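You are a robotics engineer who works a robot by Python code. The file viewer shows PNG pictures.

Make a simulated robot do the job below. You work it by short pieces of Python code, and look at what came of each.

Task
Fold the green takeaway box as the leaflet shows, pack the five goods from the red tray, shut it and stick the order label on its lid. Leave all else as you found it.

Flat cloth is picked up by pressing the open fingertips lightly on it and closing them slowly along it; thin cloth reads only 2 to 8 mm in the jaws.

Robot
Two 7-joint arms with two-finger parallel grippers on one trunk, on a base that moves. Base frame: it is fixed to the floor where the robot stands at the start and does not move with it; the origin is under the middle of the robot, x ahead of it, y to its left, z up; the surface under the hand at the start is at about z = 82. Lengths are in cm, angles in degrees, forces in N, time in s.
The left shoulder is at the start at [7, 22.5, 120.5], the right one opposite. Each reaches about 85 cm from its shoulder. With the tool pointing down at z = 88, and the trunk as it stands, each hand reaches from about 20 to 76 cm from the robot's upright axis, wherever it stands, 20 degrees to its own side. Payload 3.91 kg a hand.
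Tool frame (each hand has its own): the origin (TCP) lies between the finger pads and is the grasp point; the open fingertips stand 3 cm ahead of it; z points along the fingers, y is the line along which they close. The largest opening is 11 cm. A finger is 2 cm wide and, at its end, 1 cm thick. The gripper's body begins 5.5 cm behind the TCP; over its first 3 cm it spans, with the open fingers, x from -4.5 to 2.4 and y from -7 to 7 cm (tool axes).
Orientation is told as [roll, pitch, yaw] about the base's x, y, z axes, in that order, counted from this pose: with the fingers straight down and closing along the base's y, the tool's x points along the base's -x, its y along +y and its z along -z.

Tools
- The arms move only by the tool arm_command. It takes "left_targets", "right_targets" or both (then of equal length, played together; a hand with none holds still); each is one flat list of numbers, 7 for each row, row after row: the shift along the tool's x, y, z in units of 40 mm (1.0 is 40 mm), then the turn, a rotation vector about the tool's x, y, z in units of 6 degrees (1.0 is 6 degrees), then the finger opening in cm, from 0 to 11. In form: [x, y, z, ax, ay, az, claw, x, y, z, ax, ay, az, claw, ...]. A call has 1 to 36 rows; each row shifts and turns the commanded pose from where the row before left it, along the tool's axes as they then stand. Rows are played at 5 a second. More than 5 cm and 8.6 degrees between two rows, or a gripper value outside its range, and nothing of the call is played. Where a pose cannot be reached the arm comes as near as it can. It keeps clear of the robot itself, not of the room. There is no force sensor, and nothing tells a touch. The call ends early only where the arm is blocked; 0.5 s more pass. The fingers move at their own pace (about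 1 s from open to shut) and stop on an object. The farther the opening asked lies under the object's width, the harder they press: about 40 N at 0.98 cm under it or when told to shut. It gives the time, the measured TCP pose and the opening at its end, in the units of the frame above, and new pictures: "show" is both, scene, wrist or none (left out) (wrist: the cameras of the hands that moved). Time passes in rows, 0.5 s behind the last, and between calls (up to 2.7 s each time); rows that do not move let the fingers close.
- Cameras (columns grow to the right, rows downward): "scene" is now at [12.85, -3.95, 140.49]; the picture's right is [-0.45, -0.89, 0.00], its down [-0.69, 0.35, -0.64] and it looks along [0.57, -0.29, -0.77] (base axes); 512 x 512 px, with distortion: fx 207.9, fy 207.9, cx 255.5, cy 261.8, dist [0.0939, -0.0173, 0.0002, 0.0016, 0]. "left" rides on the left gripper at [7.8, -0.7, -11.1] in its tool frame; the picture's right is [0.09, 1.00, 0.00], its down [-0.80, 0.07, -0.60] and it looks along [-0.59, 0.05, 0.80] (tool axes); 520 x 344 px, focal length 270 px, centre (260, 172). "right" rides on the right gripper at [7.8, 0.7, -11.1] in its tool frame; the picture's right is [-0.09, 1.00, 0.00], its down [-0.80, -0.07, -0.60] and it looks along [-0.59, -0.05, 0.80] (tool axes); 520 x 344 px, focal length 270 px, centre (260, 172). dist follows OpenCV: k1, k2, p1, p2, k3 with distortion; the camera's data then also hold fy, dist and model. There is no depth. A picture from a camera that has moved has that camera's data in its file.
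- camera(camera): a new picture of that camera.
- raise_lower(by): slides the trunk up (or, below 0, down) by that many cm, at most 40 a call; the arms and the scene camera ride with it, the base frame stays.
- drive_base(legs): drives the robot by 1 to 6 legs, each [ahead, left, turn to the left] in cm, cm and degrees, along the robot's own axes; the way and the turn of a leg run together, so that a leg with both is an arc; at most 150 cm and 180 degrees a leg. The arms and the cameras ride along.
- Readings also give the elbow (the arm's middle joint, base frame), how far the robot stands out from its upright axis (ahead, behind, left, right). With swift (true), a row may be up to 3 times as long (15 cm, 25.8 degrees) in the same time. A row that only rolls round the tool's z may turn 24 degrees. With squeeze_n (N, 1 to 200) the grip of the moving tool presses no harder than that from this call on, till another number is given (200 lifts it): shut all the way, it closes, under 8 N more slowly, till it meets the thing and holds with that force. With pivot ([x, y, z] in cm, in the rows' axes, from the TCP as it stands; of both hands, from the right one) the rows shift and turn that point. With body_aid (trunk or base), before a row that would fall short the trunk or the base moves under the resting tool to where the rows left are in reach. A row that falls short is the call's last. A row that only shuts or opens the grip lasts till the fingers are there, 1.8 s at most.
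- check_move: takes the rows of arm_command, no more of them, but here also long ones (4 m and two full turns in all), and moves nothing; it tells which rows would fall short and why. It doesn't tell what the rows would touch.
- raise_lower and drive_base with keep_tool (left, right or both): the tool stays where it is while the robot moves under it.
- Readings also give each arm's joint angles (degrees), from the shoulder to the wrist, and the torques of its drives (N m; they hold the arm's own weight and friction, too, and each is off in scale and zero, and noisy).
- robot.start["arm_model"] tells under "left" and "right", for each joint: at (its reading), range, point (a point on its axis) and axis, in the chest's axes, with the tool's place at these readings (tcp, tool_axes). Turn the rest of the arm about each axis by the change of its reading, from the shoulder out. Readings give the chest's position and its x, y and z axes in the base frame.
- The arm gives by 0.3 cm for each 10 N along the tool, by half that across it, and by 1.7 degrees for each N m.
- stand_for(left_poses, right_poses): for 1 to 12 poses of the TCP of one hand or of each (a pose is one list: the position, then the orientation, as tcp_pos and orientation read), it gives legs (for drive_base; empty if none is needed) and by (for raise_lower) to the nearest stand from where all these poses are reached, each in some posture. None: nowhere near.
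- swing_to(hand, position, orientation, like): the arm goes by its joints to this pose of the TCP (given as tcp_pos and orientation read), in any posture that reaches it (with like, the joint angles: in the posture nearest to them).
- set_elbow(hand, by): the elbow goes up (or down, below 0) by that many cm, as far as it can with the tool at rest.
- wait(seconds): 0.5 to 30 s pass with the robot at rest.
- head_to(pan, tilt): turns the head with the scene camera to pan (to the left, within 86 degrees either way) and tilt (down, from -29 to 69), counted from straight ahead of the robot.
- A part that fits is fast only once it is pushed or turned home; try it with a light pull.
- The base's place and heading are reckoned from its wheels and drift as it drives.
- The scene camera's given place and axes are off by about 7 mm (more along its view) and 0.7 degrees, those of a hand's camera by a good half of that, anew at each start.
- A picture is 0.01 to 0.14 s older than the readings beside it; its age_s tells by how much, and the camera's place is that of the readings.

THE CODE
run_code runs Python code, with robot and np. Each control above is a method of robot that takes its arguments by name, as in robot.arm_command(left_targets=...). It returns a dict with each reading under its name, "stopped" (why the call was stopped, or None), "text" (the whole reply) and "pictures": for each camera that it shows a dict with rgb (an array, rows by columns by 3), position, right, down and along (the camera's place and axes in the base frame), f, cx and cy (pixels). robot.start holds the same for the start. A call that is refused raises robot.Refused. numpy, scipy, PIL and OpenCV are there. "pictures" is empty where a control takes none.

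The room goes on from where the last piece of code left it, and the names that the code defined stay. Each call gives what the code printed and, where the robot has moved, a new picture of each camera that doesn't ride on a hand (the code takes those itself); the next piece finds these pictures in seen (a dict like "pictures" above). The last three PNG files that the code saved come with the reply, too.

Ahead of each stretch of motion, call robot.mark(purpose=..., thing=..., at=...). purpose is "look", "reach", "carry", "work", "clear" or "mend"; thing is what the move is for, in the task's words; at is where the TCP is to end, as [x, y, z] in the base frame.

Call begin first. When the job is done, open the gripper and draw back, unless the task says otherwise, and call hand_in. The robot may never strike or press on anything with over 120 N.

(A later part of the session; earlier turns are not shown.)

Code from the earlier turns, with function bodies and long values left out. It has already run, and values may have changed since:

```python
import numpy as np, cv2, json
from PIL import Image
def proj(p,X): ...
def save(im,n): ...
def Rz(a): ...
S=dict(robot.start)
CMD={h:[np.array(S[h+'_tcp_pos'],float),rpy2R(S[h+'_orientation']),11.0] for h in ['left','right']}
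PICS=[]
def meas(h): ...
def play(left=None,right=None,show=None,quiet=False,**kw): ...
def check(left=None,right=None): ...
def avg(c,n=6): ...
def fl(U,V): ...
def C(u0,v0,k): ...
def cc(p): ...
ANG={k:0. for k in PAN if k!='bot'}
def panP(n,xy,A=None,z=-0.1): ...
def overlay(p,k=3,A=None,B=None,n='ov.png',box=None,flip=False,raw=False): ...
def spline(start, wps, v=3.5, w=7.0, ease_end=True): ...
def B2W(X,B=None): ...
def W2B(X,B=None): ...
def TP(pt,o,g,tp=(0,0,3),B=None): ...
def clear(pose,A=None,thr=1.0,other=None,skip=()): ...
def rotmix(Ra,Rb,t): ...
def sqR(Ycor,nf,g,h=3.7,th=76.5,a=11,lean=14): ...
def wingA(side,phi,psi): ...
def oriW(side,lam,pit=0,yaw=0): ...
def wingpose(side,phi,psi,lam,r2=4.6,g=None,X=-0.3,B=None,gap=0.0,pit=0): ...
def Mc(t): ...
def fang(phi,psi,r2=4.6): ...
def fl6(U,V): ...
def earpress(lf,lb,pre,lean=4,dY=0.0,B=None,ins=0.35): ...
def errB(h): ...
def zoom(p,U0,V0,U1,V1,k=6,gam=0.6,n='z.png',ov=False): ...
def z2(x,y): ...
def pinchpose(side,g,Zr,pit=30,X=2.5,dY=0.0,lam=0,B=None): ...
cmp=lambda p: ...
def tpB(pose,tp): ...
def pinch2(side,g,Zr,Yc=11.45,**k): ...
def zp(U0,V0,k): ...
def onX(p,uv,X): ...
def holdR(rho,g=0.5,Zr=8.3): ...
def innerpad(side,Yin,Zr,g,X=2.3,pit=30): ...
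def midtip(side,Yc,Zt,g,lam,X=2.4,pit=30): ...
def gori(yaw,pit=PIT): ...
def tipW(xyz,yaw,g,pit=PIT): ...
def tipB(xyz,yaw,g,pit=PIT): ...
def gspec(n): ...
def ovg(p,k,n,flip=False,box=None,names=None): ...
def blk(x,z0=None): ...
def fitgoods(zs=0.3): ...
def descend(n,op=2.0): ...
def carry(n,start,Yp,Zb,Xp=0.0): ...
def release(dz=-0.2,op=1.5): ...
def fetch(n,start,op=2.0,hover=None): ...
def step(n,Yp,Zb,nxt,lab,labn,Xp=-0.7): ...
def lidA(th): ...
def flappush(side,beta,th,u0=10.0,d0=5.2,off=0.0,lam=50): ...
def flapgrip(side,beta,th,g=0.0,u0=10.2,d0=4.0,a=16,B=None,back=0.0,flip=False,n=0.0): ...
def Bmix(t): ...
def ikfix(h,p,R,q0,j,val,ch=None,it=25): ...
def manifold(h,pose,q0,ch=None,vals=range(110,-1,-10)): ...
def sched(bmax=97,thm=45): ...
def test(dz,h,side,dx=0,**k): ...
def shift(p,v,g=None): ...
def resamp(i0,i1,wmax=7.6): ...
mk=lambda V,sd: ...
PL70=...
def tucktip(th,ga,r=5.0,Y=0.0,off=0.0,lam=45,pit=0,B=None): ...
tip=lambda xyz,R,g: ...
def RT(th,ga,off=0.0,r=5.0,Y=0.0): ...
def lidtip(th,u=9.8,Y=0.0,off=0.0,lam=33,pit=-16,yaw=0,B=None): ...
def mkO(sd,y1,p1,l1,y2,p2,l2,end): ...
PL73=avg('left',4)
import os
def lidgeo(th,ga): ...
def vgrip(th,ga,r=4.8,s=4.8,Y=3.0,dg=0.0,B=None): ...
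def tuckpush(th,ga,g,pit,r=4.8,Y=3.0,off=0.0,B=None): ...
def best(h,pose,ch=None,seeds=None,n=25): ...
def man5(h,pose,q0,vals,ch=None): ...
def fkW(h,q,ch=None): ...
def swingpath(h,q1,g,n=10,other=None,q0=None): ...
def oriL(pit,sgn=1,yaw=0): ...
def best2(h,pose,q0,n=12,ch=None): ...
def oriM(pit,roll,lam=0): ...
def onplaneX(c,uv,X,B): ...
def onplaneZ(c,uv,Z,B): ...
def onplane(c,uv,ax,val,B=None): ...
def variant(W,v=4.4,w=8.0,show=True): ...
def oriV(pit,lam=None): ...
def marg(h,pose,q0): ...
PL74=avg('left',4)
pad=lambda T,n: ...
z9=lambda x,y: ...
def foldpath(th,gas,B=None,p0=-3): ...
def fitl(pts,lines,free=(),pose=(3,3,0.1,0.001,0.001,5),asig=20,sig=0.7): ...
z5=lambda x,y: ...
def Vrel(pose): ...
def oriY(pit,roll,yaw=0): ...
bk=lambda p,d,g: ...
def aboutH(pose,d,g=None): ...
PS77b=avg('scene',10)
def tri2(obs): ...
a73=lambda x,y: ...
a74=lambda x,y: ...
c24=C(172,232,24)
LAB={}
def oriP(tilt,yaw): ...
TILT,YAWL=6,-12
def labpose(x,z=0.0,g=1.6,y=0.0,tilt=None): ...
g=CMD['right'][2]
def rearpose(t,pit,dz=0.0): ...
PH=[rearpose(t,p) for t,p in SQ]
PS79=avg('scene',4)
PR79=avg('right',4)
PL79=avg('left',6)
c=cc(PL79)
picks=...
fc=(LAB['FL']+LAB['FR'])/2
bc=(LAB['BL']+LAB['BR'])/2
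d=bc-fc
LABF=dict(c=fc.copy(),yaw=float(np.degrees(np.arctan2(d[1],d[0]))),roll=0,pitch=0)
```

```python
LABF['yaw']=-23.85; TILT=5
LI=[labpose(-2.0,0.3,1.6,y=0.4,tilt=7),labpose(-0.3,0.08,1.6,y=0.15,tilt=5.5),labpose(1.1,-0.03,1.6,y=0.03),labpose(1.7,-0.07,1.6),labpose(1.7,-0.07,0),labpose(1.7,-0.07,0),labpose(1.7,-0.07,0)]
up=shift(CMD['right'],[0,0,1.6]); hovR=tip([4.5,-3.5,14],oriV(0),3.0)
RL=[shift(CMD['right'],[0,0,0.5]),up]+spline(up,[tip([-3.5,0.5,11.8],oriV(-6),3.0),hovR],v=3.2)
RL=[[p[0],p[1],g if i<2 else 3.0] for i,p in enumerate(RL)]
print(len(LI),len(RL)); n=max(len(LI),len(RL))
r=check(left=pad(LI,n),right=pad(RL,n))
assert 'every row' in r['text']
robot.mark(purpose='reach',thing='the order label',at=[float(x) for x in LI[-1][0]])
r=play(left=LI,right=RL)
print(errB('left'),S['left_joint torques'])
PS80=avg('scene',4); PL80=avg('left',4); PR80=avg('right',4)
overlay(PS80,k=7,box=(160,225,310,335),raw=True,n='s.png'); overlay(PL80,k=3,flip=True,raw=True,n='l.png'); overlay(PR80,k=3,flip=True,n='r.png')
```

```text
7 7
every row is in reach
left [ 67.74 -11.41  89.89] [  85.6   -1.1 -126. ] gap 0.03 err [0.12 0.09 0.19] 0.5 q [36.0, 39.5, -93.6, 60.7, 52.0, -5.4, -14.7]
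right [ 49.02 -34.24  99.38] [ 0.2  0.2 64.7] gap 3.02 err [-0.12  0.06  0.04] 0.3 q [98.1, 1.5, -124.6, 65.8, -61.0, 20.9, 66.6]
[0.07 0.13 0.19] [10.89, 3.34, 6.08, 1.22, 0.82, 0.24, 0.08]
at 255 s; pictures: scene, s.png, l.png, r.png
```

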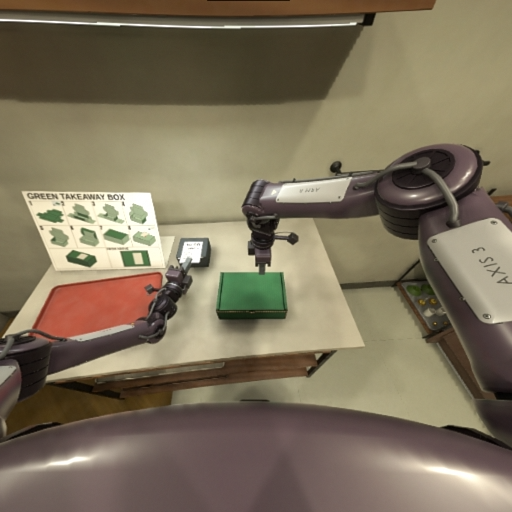

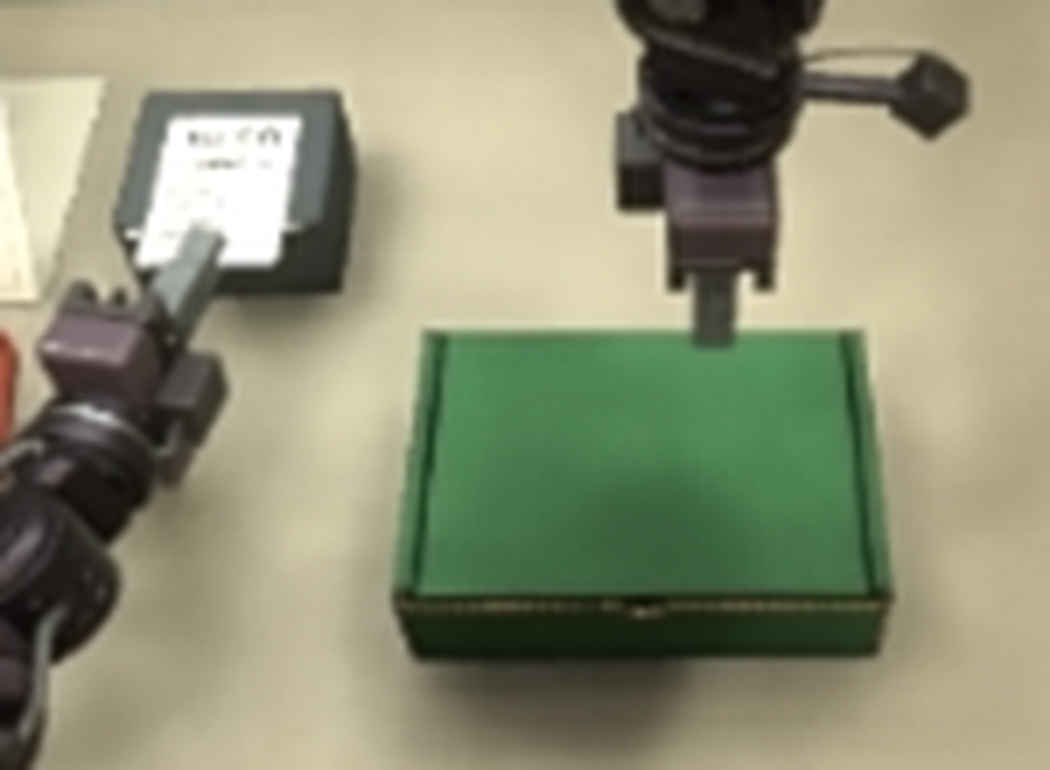

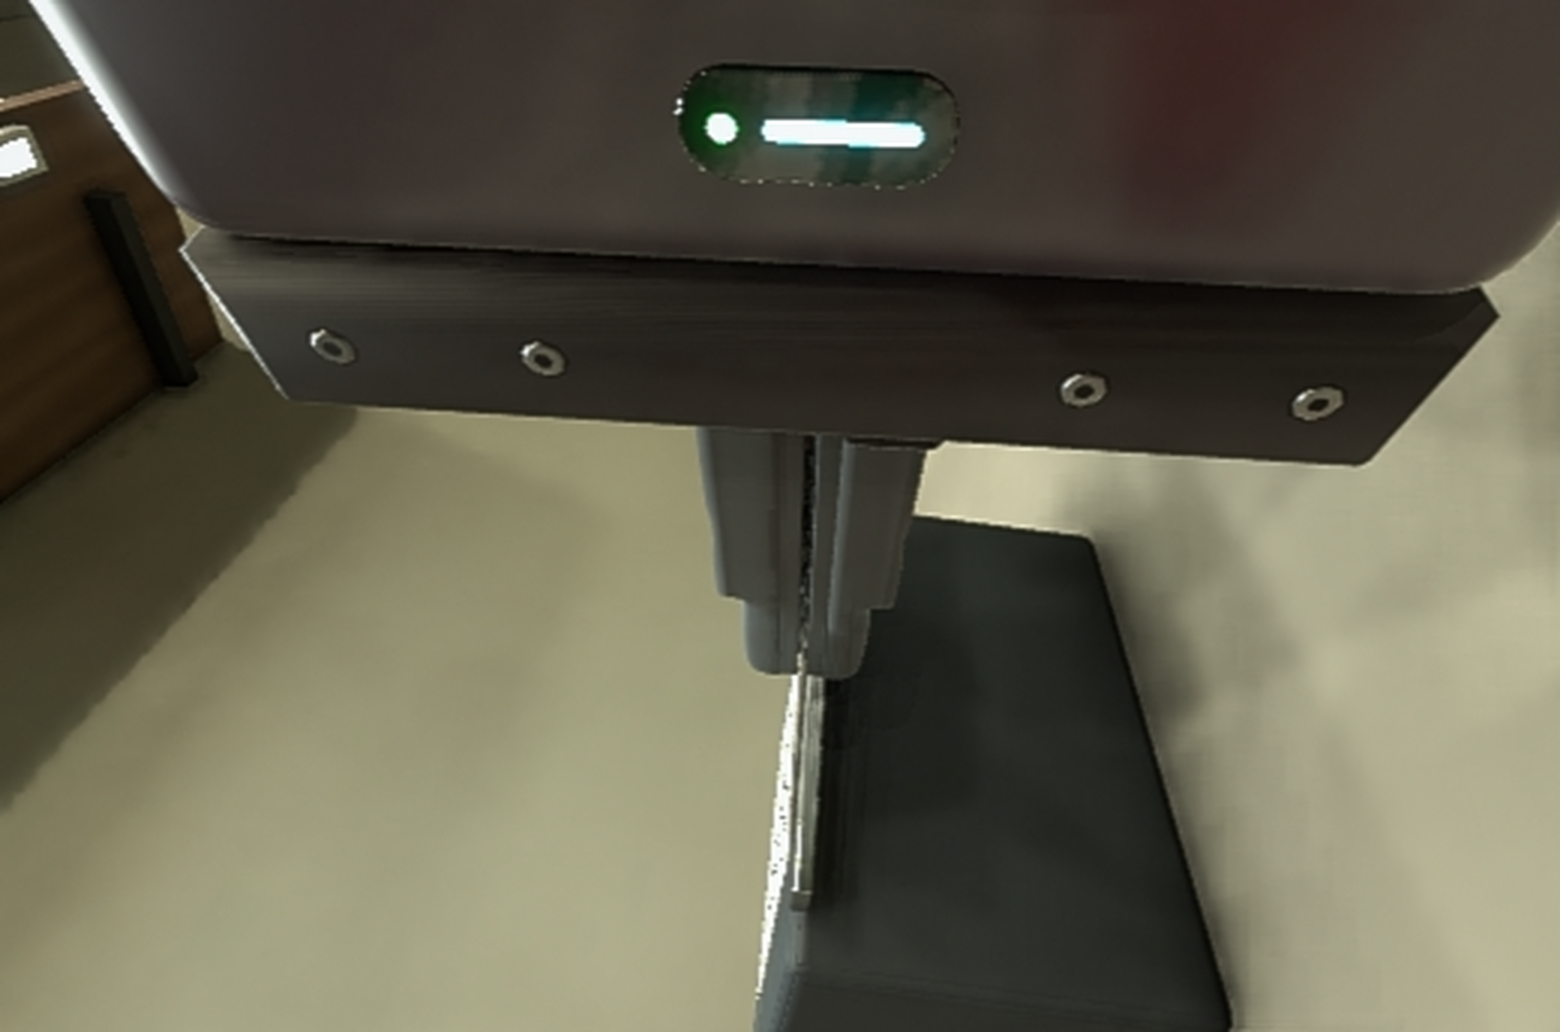

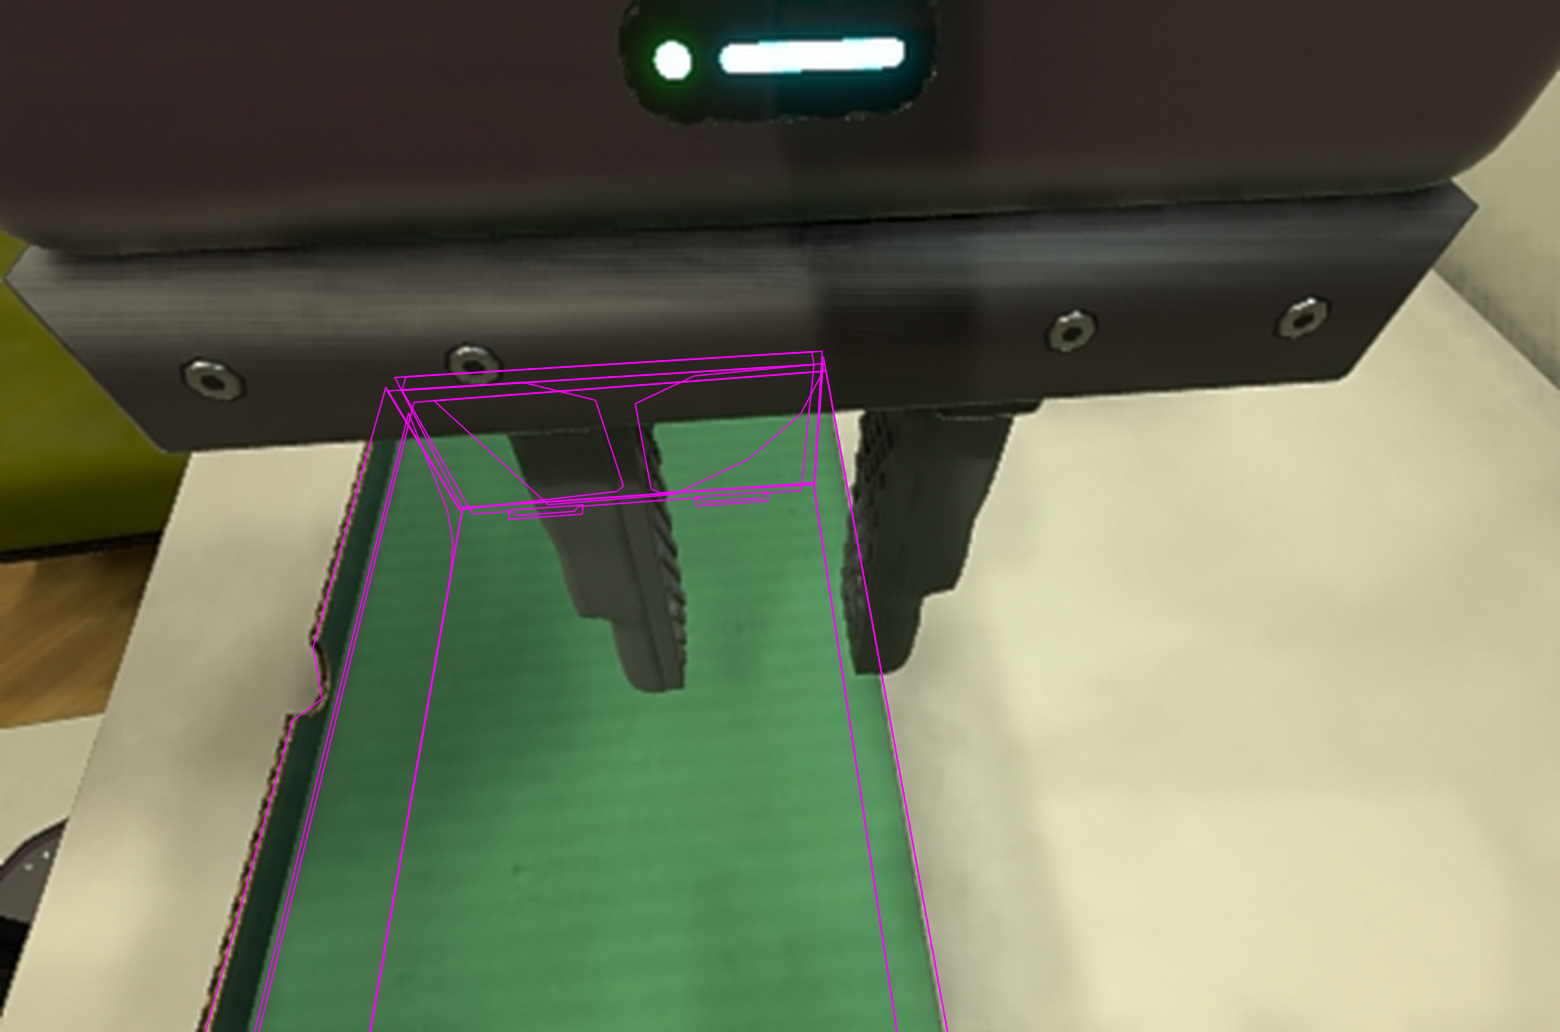

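```python
LU=[labpose(1.7,0.25,0,tilt=5.5),labpose(1.65,0.8,0,tilt=6.5),labpose(1.55,1.6,0,tilt=8),labpose(1.3,2.5,0,tilt=9),labpose(1.0,3.1,0,tilt=9)]
robot.mark(purpose='work',thing='the order label, peeled off its dispenser',at=[float(x) for x in LU[-1][0]])
r=play(left=LU)
print(errB('left'),S['left_joint torques'])
PS81=avg('scene',4); PL81=avg('left',4)
overlay(PS81,k=7,box=(160,225,310,335),raw=True,n='s.png'); overlay(PL81,k=3,flip=True,raw=True,n='l.png')
```

```text
left [ 67.05 -11.2   93.03] [  81.1   -1.9 -125.7] gap 0.03 err [ 0.05  0.03 -0.04] 0.1 q [39.2, 48.5, -93.5, 76.4, 45.6, -11.7, -17.7]
right [ 49.04 -34.24  99.35] [ 0.3  0.2 64.7] gap 3.02 err [-0.1   0.06  0.01] 0.4 q [98.1, 1.6, -124.5, 66.0, -61.0, 20.8, 66.7]
[ 0.03  0.05 -0.04] [12.59, 4.24, 8.4, 1.9, 1.94, 0.49, -0.06]
at 256 s; pictures: scene, s.png, l.png
```

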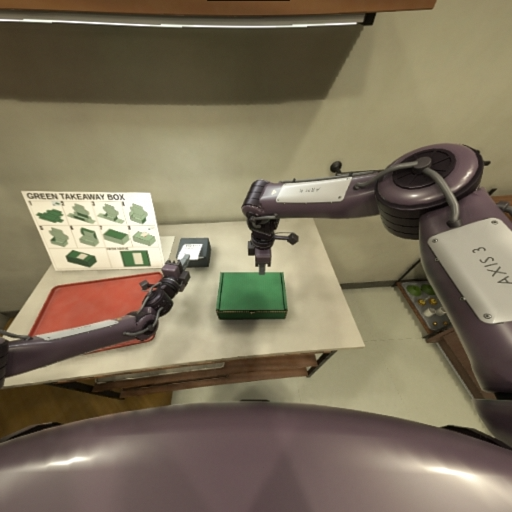

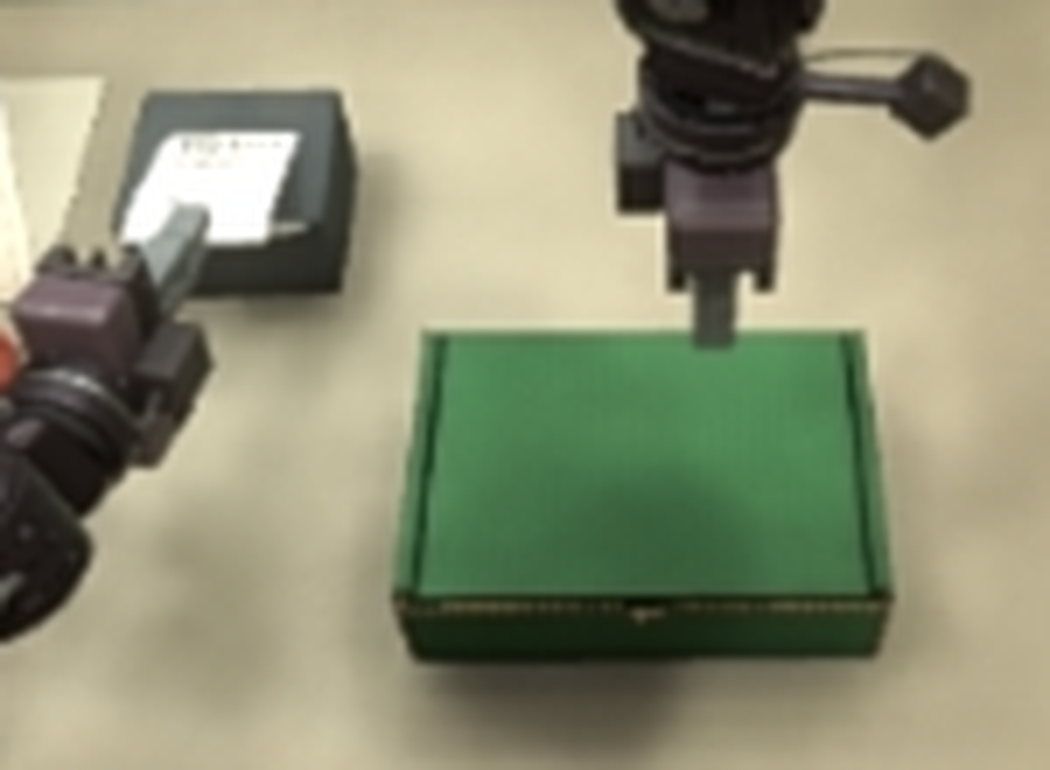

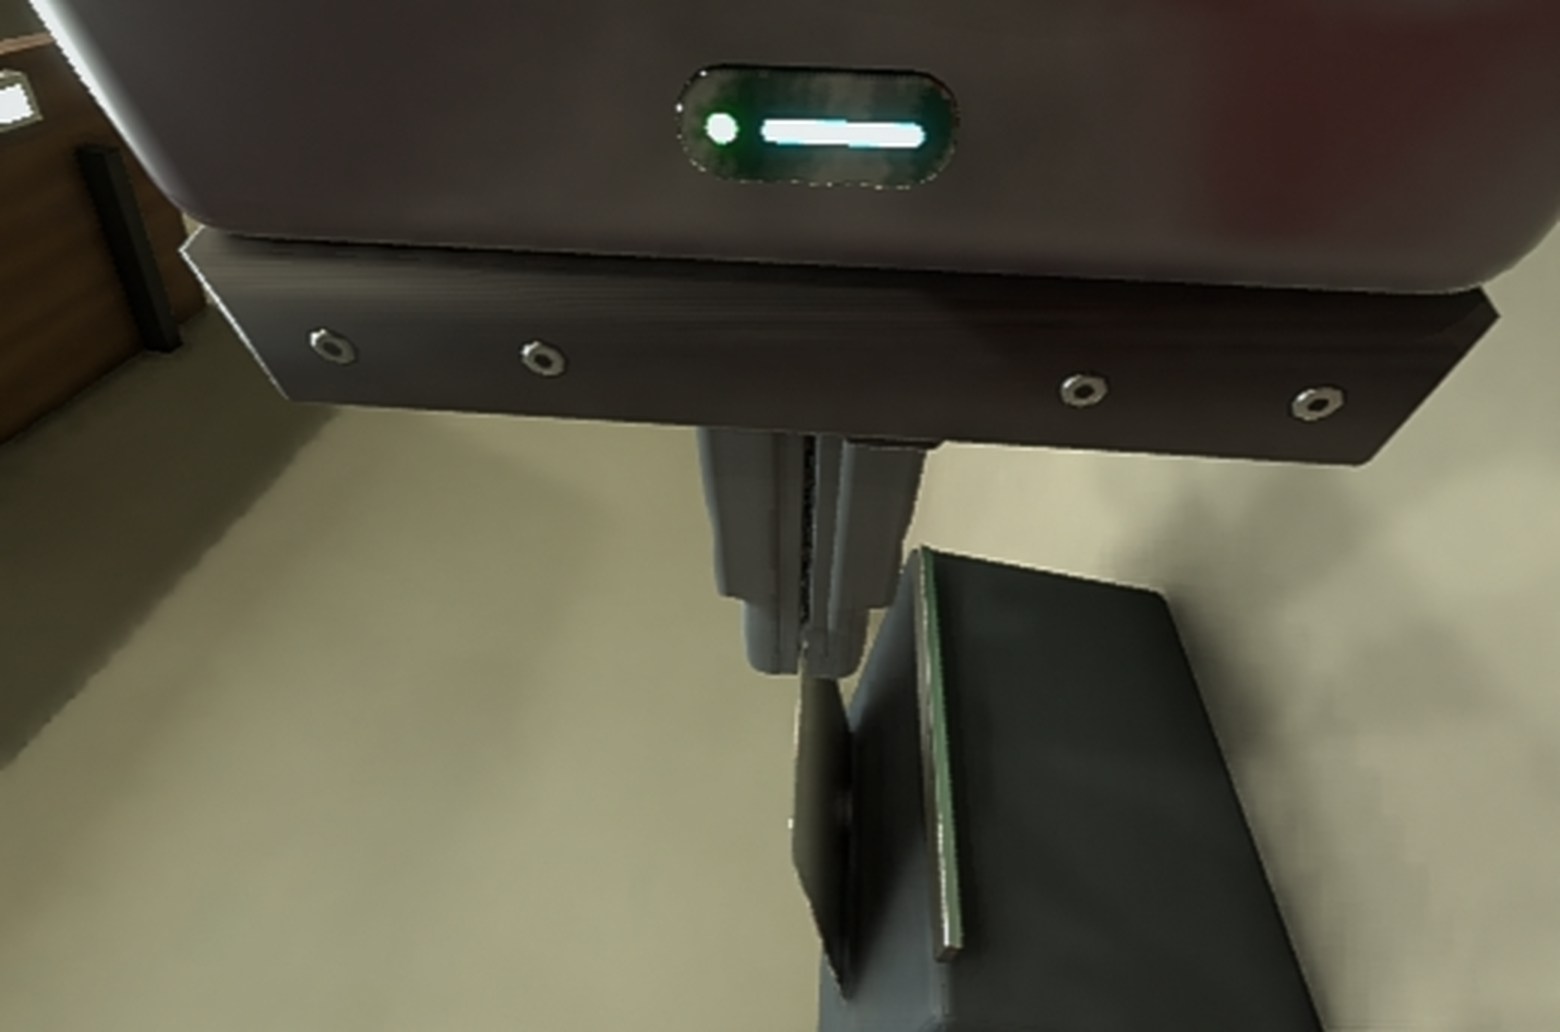

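```python
zoom(PL81,720,600,990,1032,k=10,gam=0.5,n='z.png'); overlay(PS81,k=24,box=(172,232,216,272),raw=True,n='s.png')
c=cc(PL81)
for uv in[(791,826),(793,862),(810,905),(828,955),(846,998)]: print(uv,np.round(onplane(c,fl(*uv),1,3.84,LABF),2))
```

```text
(791, 826) [1.23 3.84 3.05]
(793, 862) [2.52 3.84 2.78]
(810, 905) [4.18 3.84 2.14]
(828, 955) [6.49 3.84 1.29]
(846, 998) [8.84 3.84 0.36]
at 256 s; pictures: z.png, s.png
```

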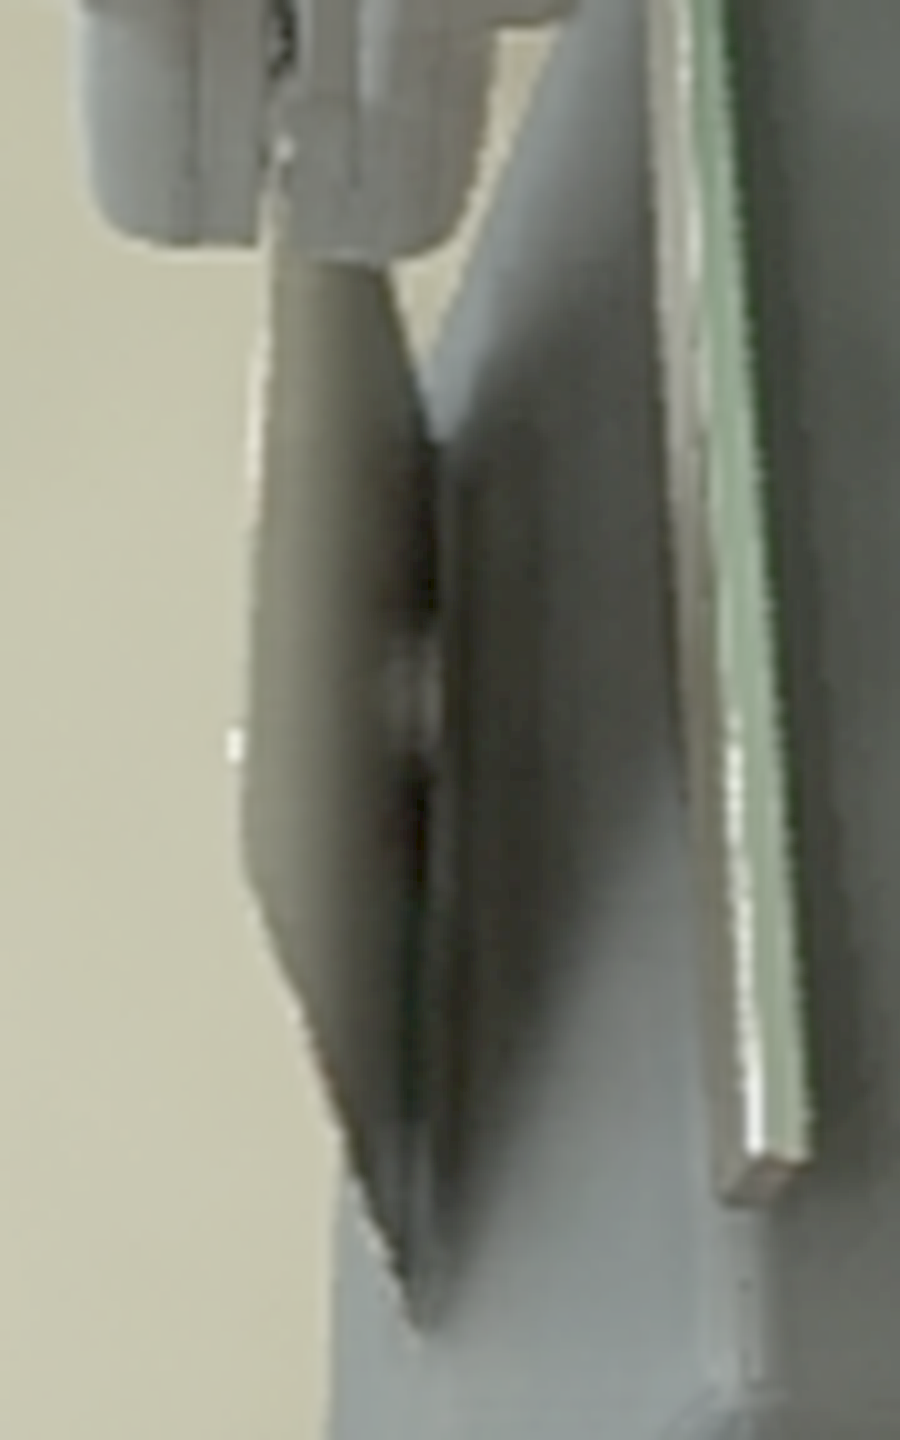

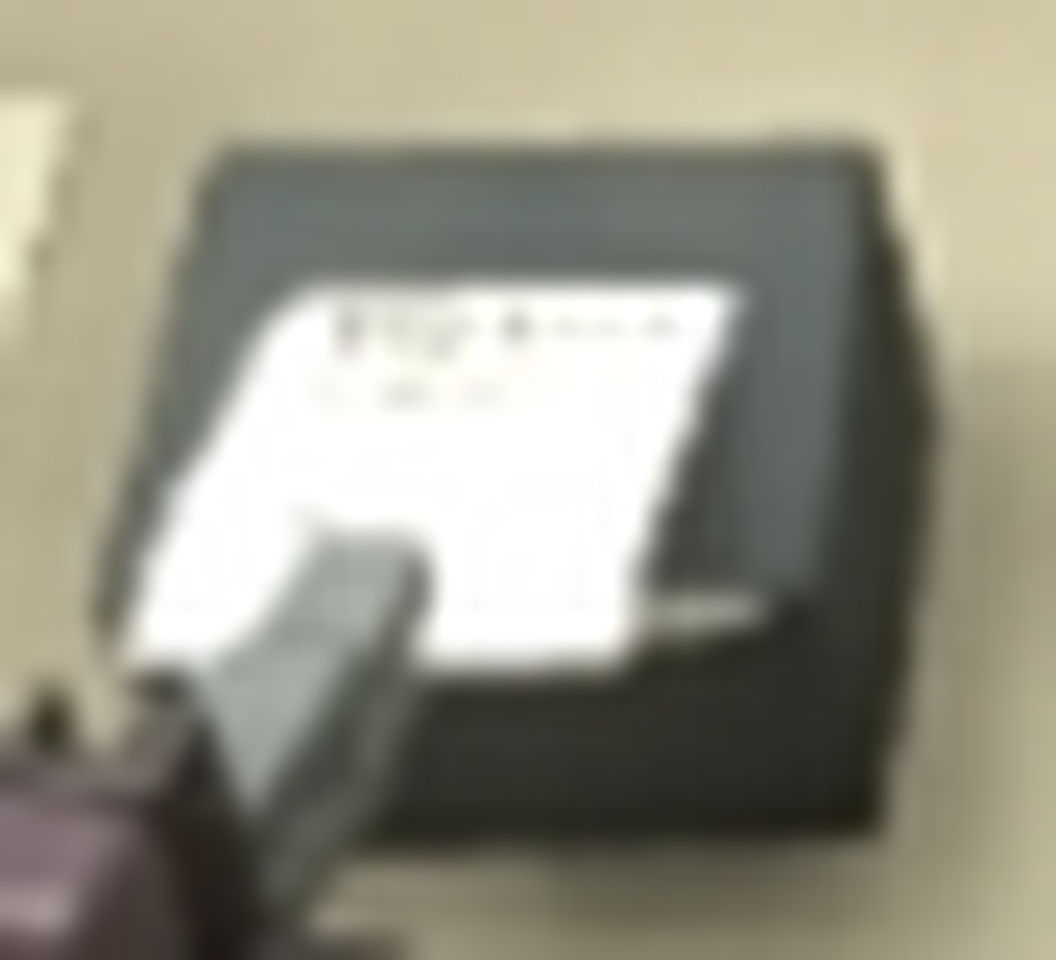

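```python
def plpose(x,y,z,tilt,g=0.0,dyaw=0.0): return TP([x,y,z],Rz(dyaw)@oriP(tilt,YAWL),g,(0,0,3.05))
print(np.round(tpB(CMD['left'],(0,0,3.05)),2))
LC=spline(CMD['left'],[plpose(11.5,23.8,13,7,dyaw=1),plpose(5.5,20,14,5),plpose(0.5,15.5,14,5)],v=3.2)
for p in LC: print(np.round(tpB(p,(0,0,3.05)),1),clear(p,thr=1.5,other=CMD['right']))
r=check(left=LC+[plpose(-3.5,6,13.5,5),plpose(-3.7,-2,12.5,5),plpose(-3.7,-2,9.3,10),plpose(-3.7,-2,8.9,18),plpose(-9,-1,9.5,18)])
assert 'every row' in r['text']
robot.mark(purpose='carry',thing='the order label',at=[float(x) for x in plpose(-3.7,-2,9.3,10)[0]])
r=play(left=LC)
PS82=avg('scene',6); PL82=avg('left',4); PR82=avg('right',4)
overlay(PS82,k=7,box=(160,225,310,335),raw=True,n='s.png'); overlay(PL82,k=3,flip=True,n='l.png')
```

```text
[13.71 24.45 10.32]
[12.5 24.2 12.2] []
[10.5 23.3 13.3] []
[ 8.1 21.9 13.8] []
[ 5.6 20.1 14. ] []
[ 3.5 18.4 14. ] []
[ 1.4 16.4 14. ] []
[ 0.5 15.5 14. ] []
every row is in reach
left [ 51.42 -13.67  96.5 ] [  85.1   -1.3 -127.4] gap 0.03 err [ 0.17 -0.09 -0.05] 0.3 q [31.3, 50.0, -101.1, 100.4, 68.0, -16.9, -41.8]
right [ 49.06 -34.23  99.33] [ 0.3  0.2 64.7] gap 3.02 err [-0.08  0.07 -0.01] 0.4 q [98.0, 1.4, -124.6, 65.7, -61.0, 20.9, 66.6]
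at 258 s; pictures: scene, s.png, l.png
```

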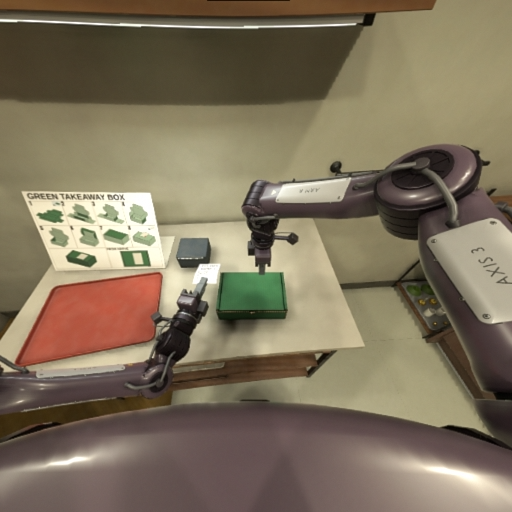

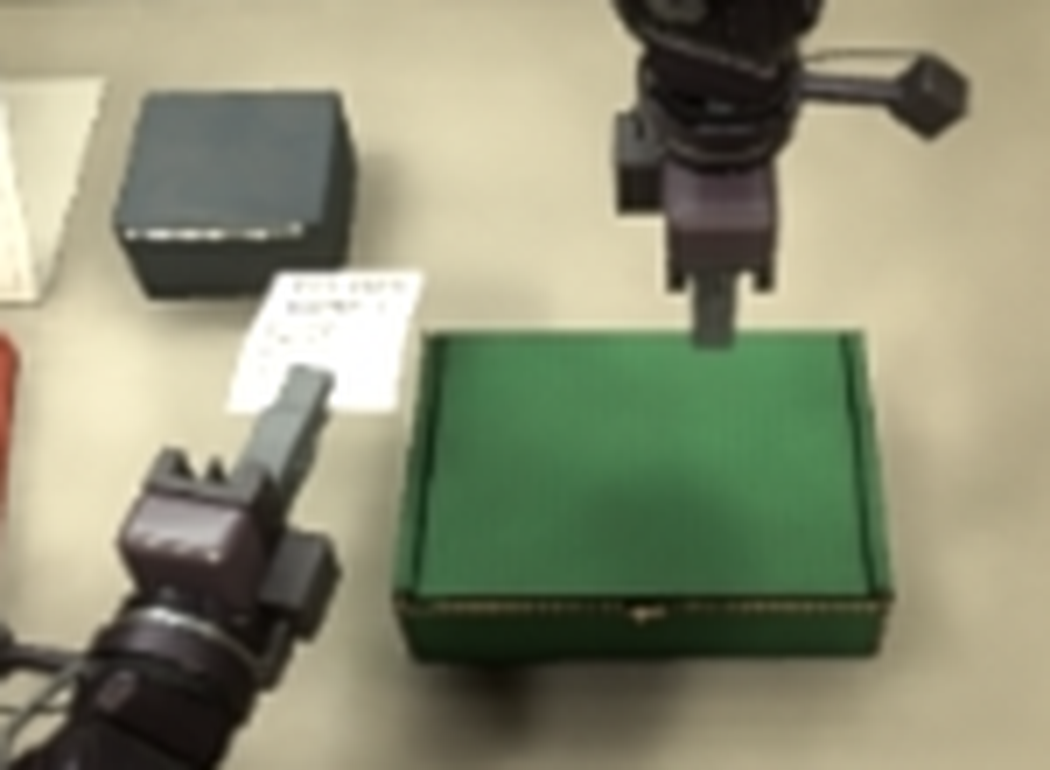

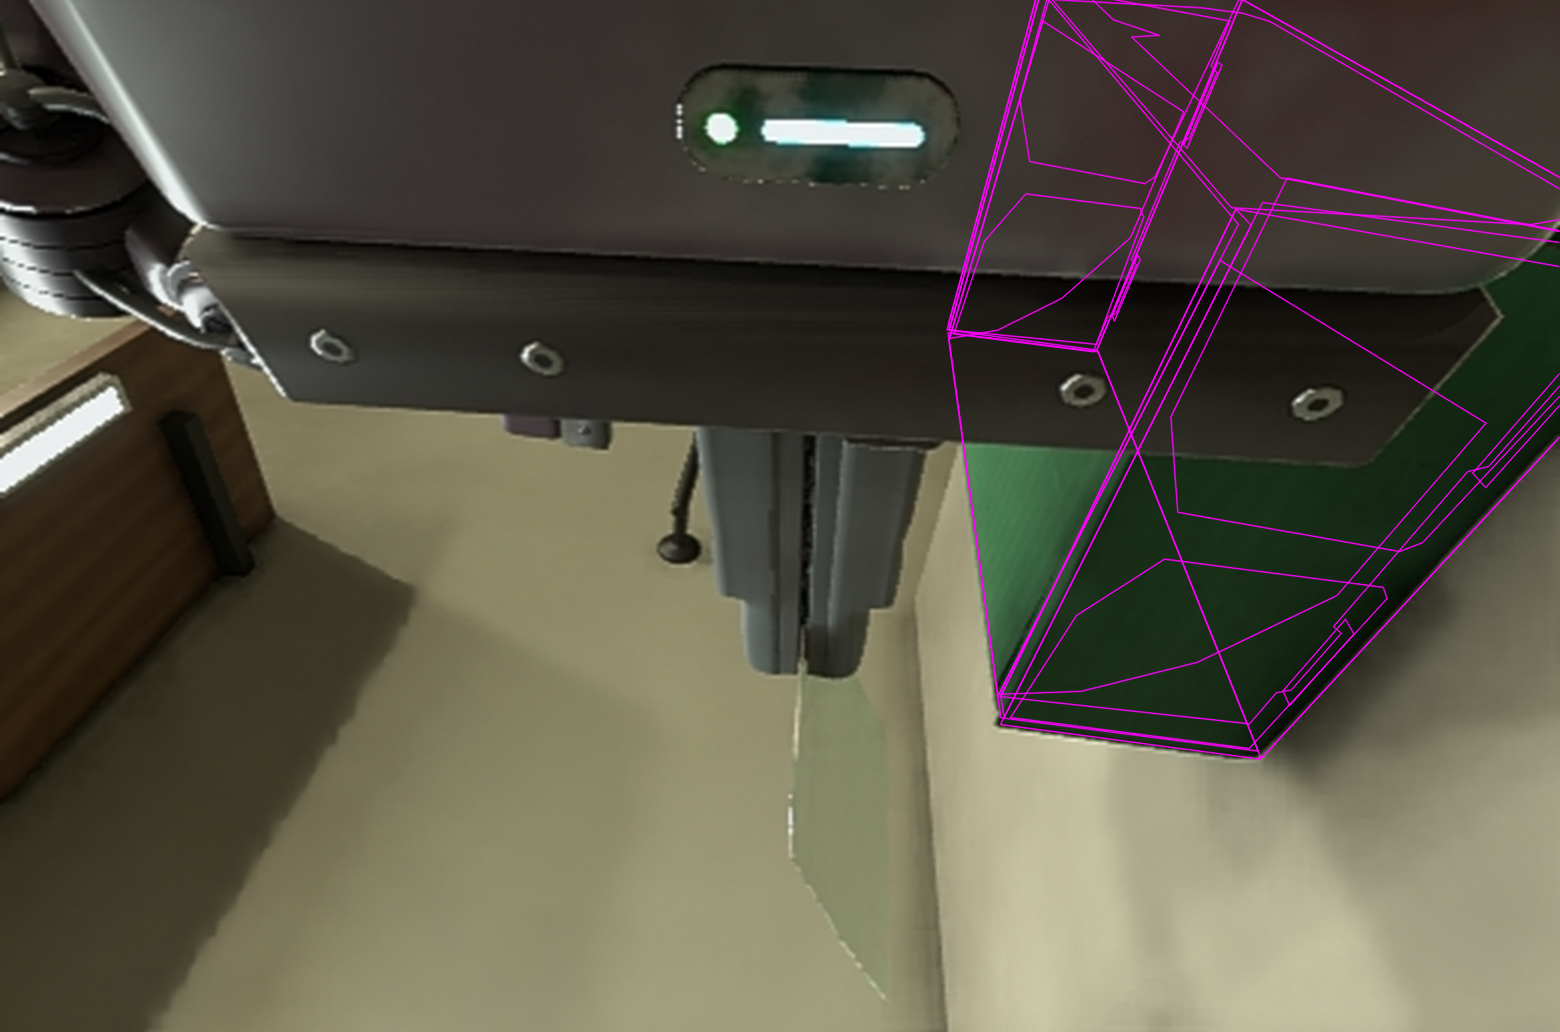

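```python
overlay(PS82,k=24,box=(186,256,226,292),raw=True,n='a.png')
overlay(PS82,k=12,box=(210,264,295,326),n='s.png')
c7=C(160,225,7)
for n,a,b in[('BL',(887,1001),(278,272)),('BR',(884,728),(421,272))]:
    x,e=tri2([(PL82,fl(*a)),(PS82,c7(*b))]); print(n,np.round(W2B(x),2),e)
print('tip',np.round(tpB(meas('left'),(0,0,3.05)),2))
cs_=cc(PS82)
for n,b in[('FL',(228,411)),('FR',(392,412))]: print(n,np.round(onplane(cs_,c7(*b),2,14.12),2))
c=cc(PL82)
for uv in[(792,795),(792,857),(812,892),(838,937),(887,1001)]: print(uv,np.round(onplane(c,fl(*uv),1,15.45+3.84),2))
```

```text
BL [ 9.42 19.07 10.82] [0.06, 0.26]
BR [ 9.2  11.54 10.88] [0.08, 0.32]
tip [ 0.69 15.48 13.95]
FL [-1.06 19.26 14.12]
FR [-1.22 11.67 14.12]
(792, 795) [-0.07 19.29 14.15]
(792, 857) [ 2.07 19.29 13.91]
(812, 892) [ 3.37 19.29 13.38]
(838, 937) [ 5.31 19.29 12.59]
(887, 1001) [ 8.58 19.29 10.95]
at 258 s; pictures: a.png, s.png
```

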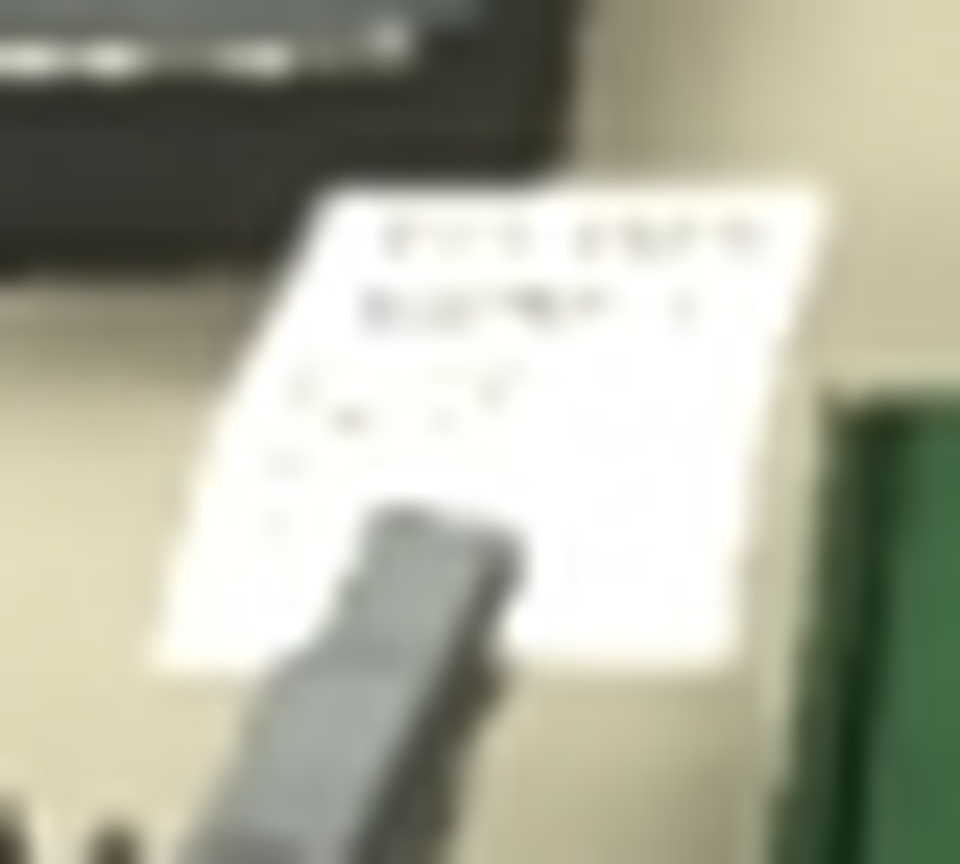

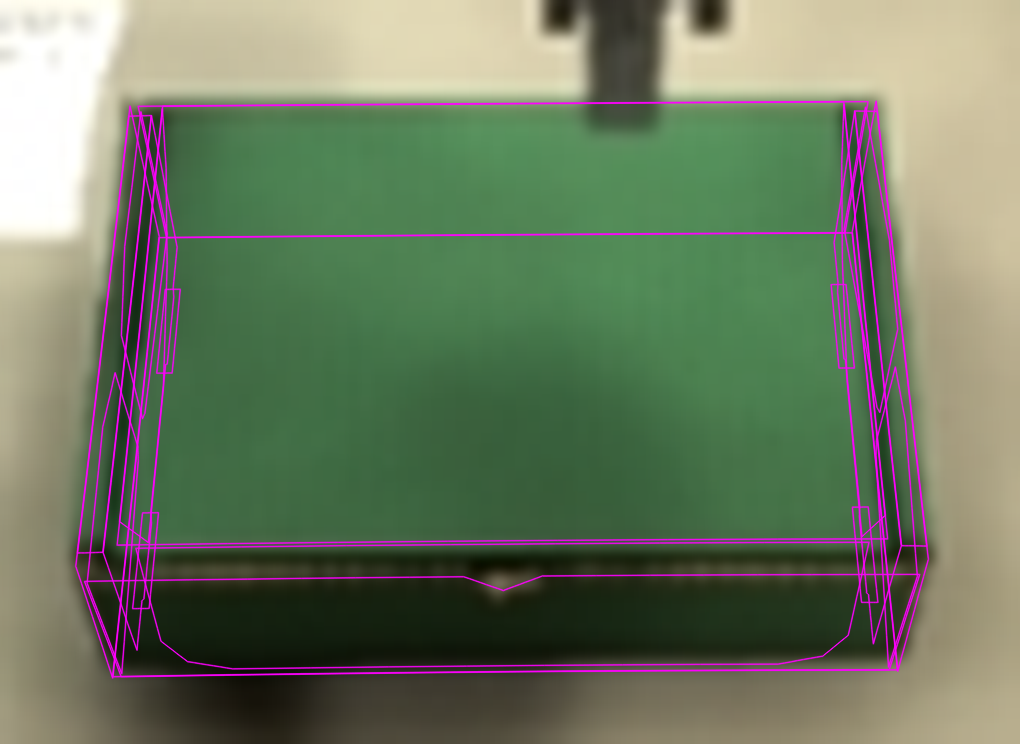

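```python
DY=1.2; XT,YL=-2.9,-1.9
LC=spline(CMD['left'],[plpose(-2.3,7,13.4,5,dyaw=0.6),plpose(XT,YL+1.2,12.3,5,dyaw=DY),plpose(XT,YL,11.9,5,dyaw=DY)],v=3.0)
for p in LC: print(np.round(tpB(p,(0,0,3.05)),1),clear(p,thr=1.5,other=CMD['right']))
r=check(left=LC+[plpose(XT,YL,10.8,5,dyaw=DY),plpose(-3.5,YL,9.1,14,dyaw=DY),plpose(-9,YL+1.2,9.8,14,dyaw=DY)])
assert 'every row' in r['text']
robot.mark(purpose='carry',thing='the order label',at=[float(x) for x in LC[-1][0]])
r=play(left=LC)
PS83=avg('scene',6); PL83=avg('left',4); PR83=avg('right',4)
def ovlab(p,k,box=None,flip=False,n='ov.png',cx=0.2,cy=-2.0):
    overlay(p,k=k,box=box,raw=True,n='tmp.png'); im=np.array(Image.open('tmp.png')); os.remove('tmp.png'); u0,v0=(box or (0,0))[:2]
    for X in (panP('lid',[(23.15-cx+sx*5.6,cy+sy*3.84) for sx,sy in((1,1),(1,-1),(-1,-1),(-1,1),(1,1))],z=-0.2),panP('lid',[(15.4,10.8),(30.3,10.8),(30.3,-10.8),(15.4,-10.8),(15.4,10.8)],z=-0.2)):
        X=np.vstack([np.linspace(X[i],X[i+1],8) for i in range(4)]); uv=(proj(cc(p),B2W(X))-[u0,v0]+.5)*k-.5
        for i in range(len(uv)-1):
            if np.abs(uv[i:i+2]).max()<5000: cv2.line(im,tuple(np.round(uv[i]*8).astype(int)),tuple(np.round(uv[i+1]*8).astype(int)),(255,0,255),1,cv2.LINE_AA,3)
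    save(np.ascontiguousarray(im[::-1,::-1] if flip else im),n)
ovlab(PS83,12,(210,255,295,326),n='s.png'); ovlab(PL83,3,flip=True,n='l.png'); ovlab(PR83,3,flip=True,n='r.png')
```

```text
[-0.2 13.9 13.9] []
[-1.2 11.5 13.8] []
[-1.9  9.1 13.6] []
[-2.3  6.6 13.4] []
[-2.6  4.2 13.1] []
[-2.8  1.6 12.7] []
[-2.9 -0.8 12.3] []
[-2.9 -1.9 11.9] []
every row is in reach
left [ 40.75 -27.94  94.35] [  85.    -0.9 -126.3] gap 0.03 err [ 0.06 -0.05 -0.1 ] 0.2 q [16.7, 19.8, -89.4, 87.5, 71.2, -15.5, -63.3]
right [ 49.17 -34.31  99.55] [ 0.3  0.2 64.7] gap 3.02 err [ 0.03 -0.01  0.21] 0.4 q [98.0, 1.4, -124.6, 65.7, -61.0, 20.9, 66.6]
at 260 s; pictures: scene, s.png, l.png, r.png
```

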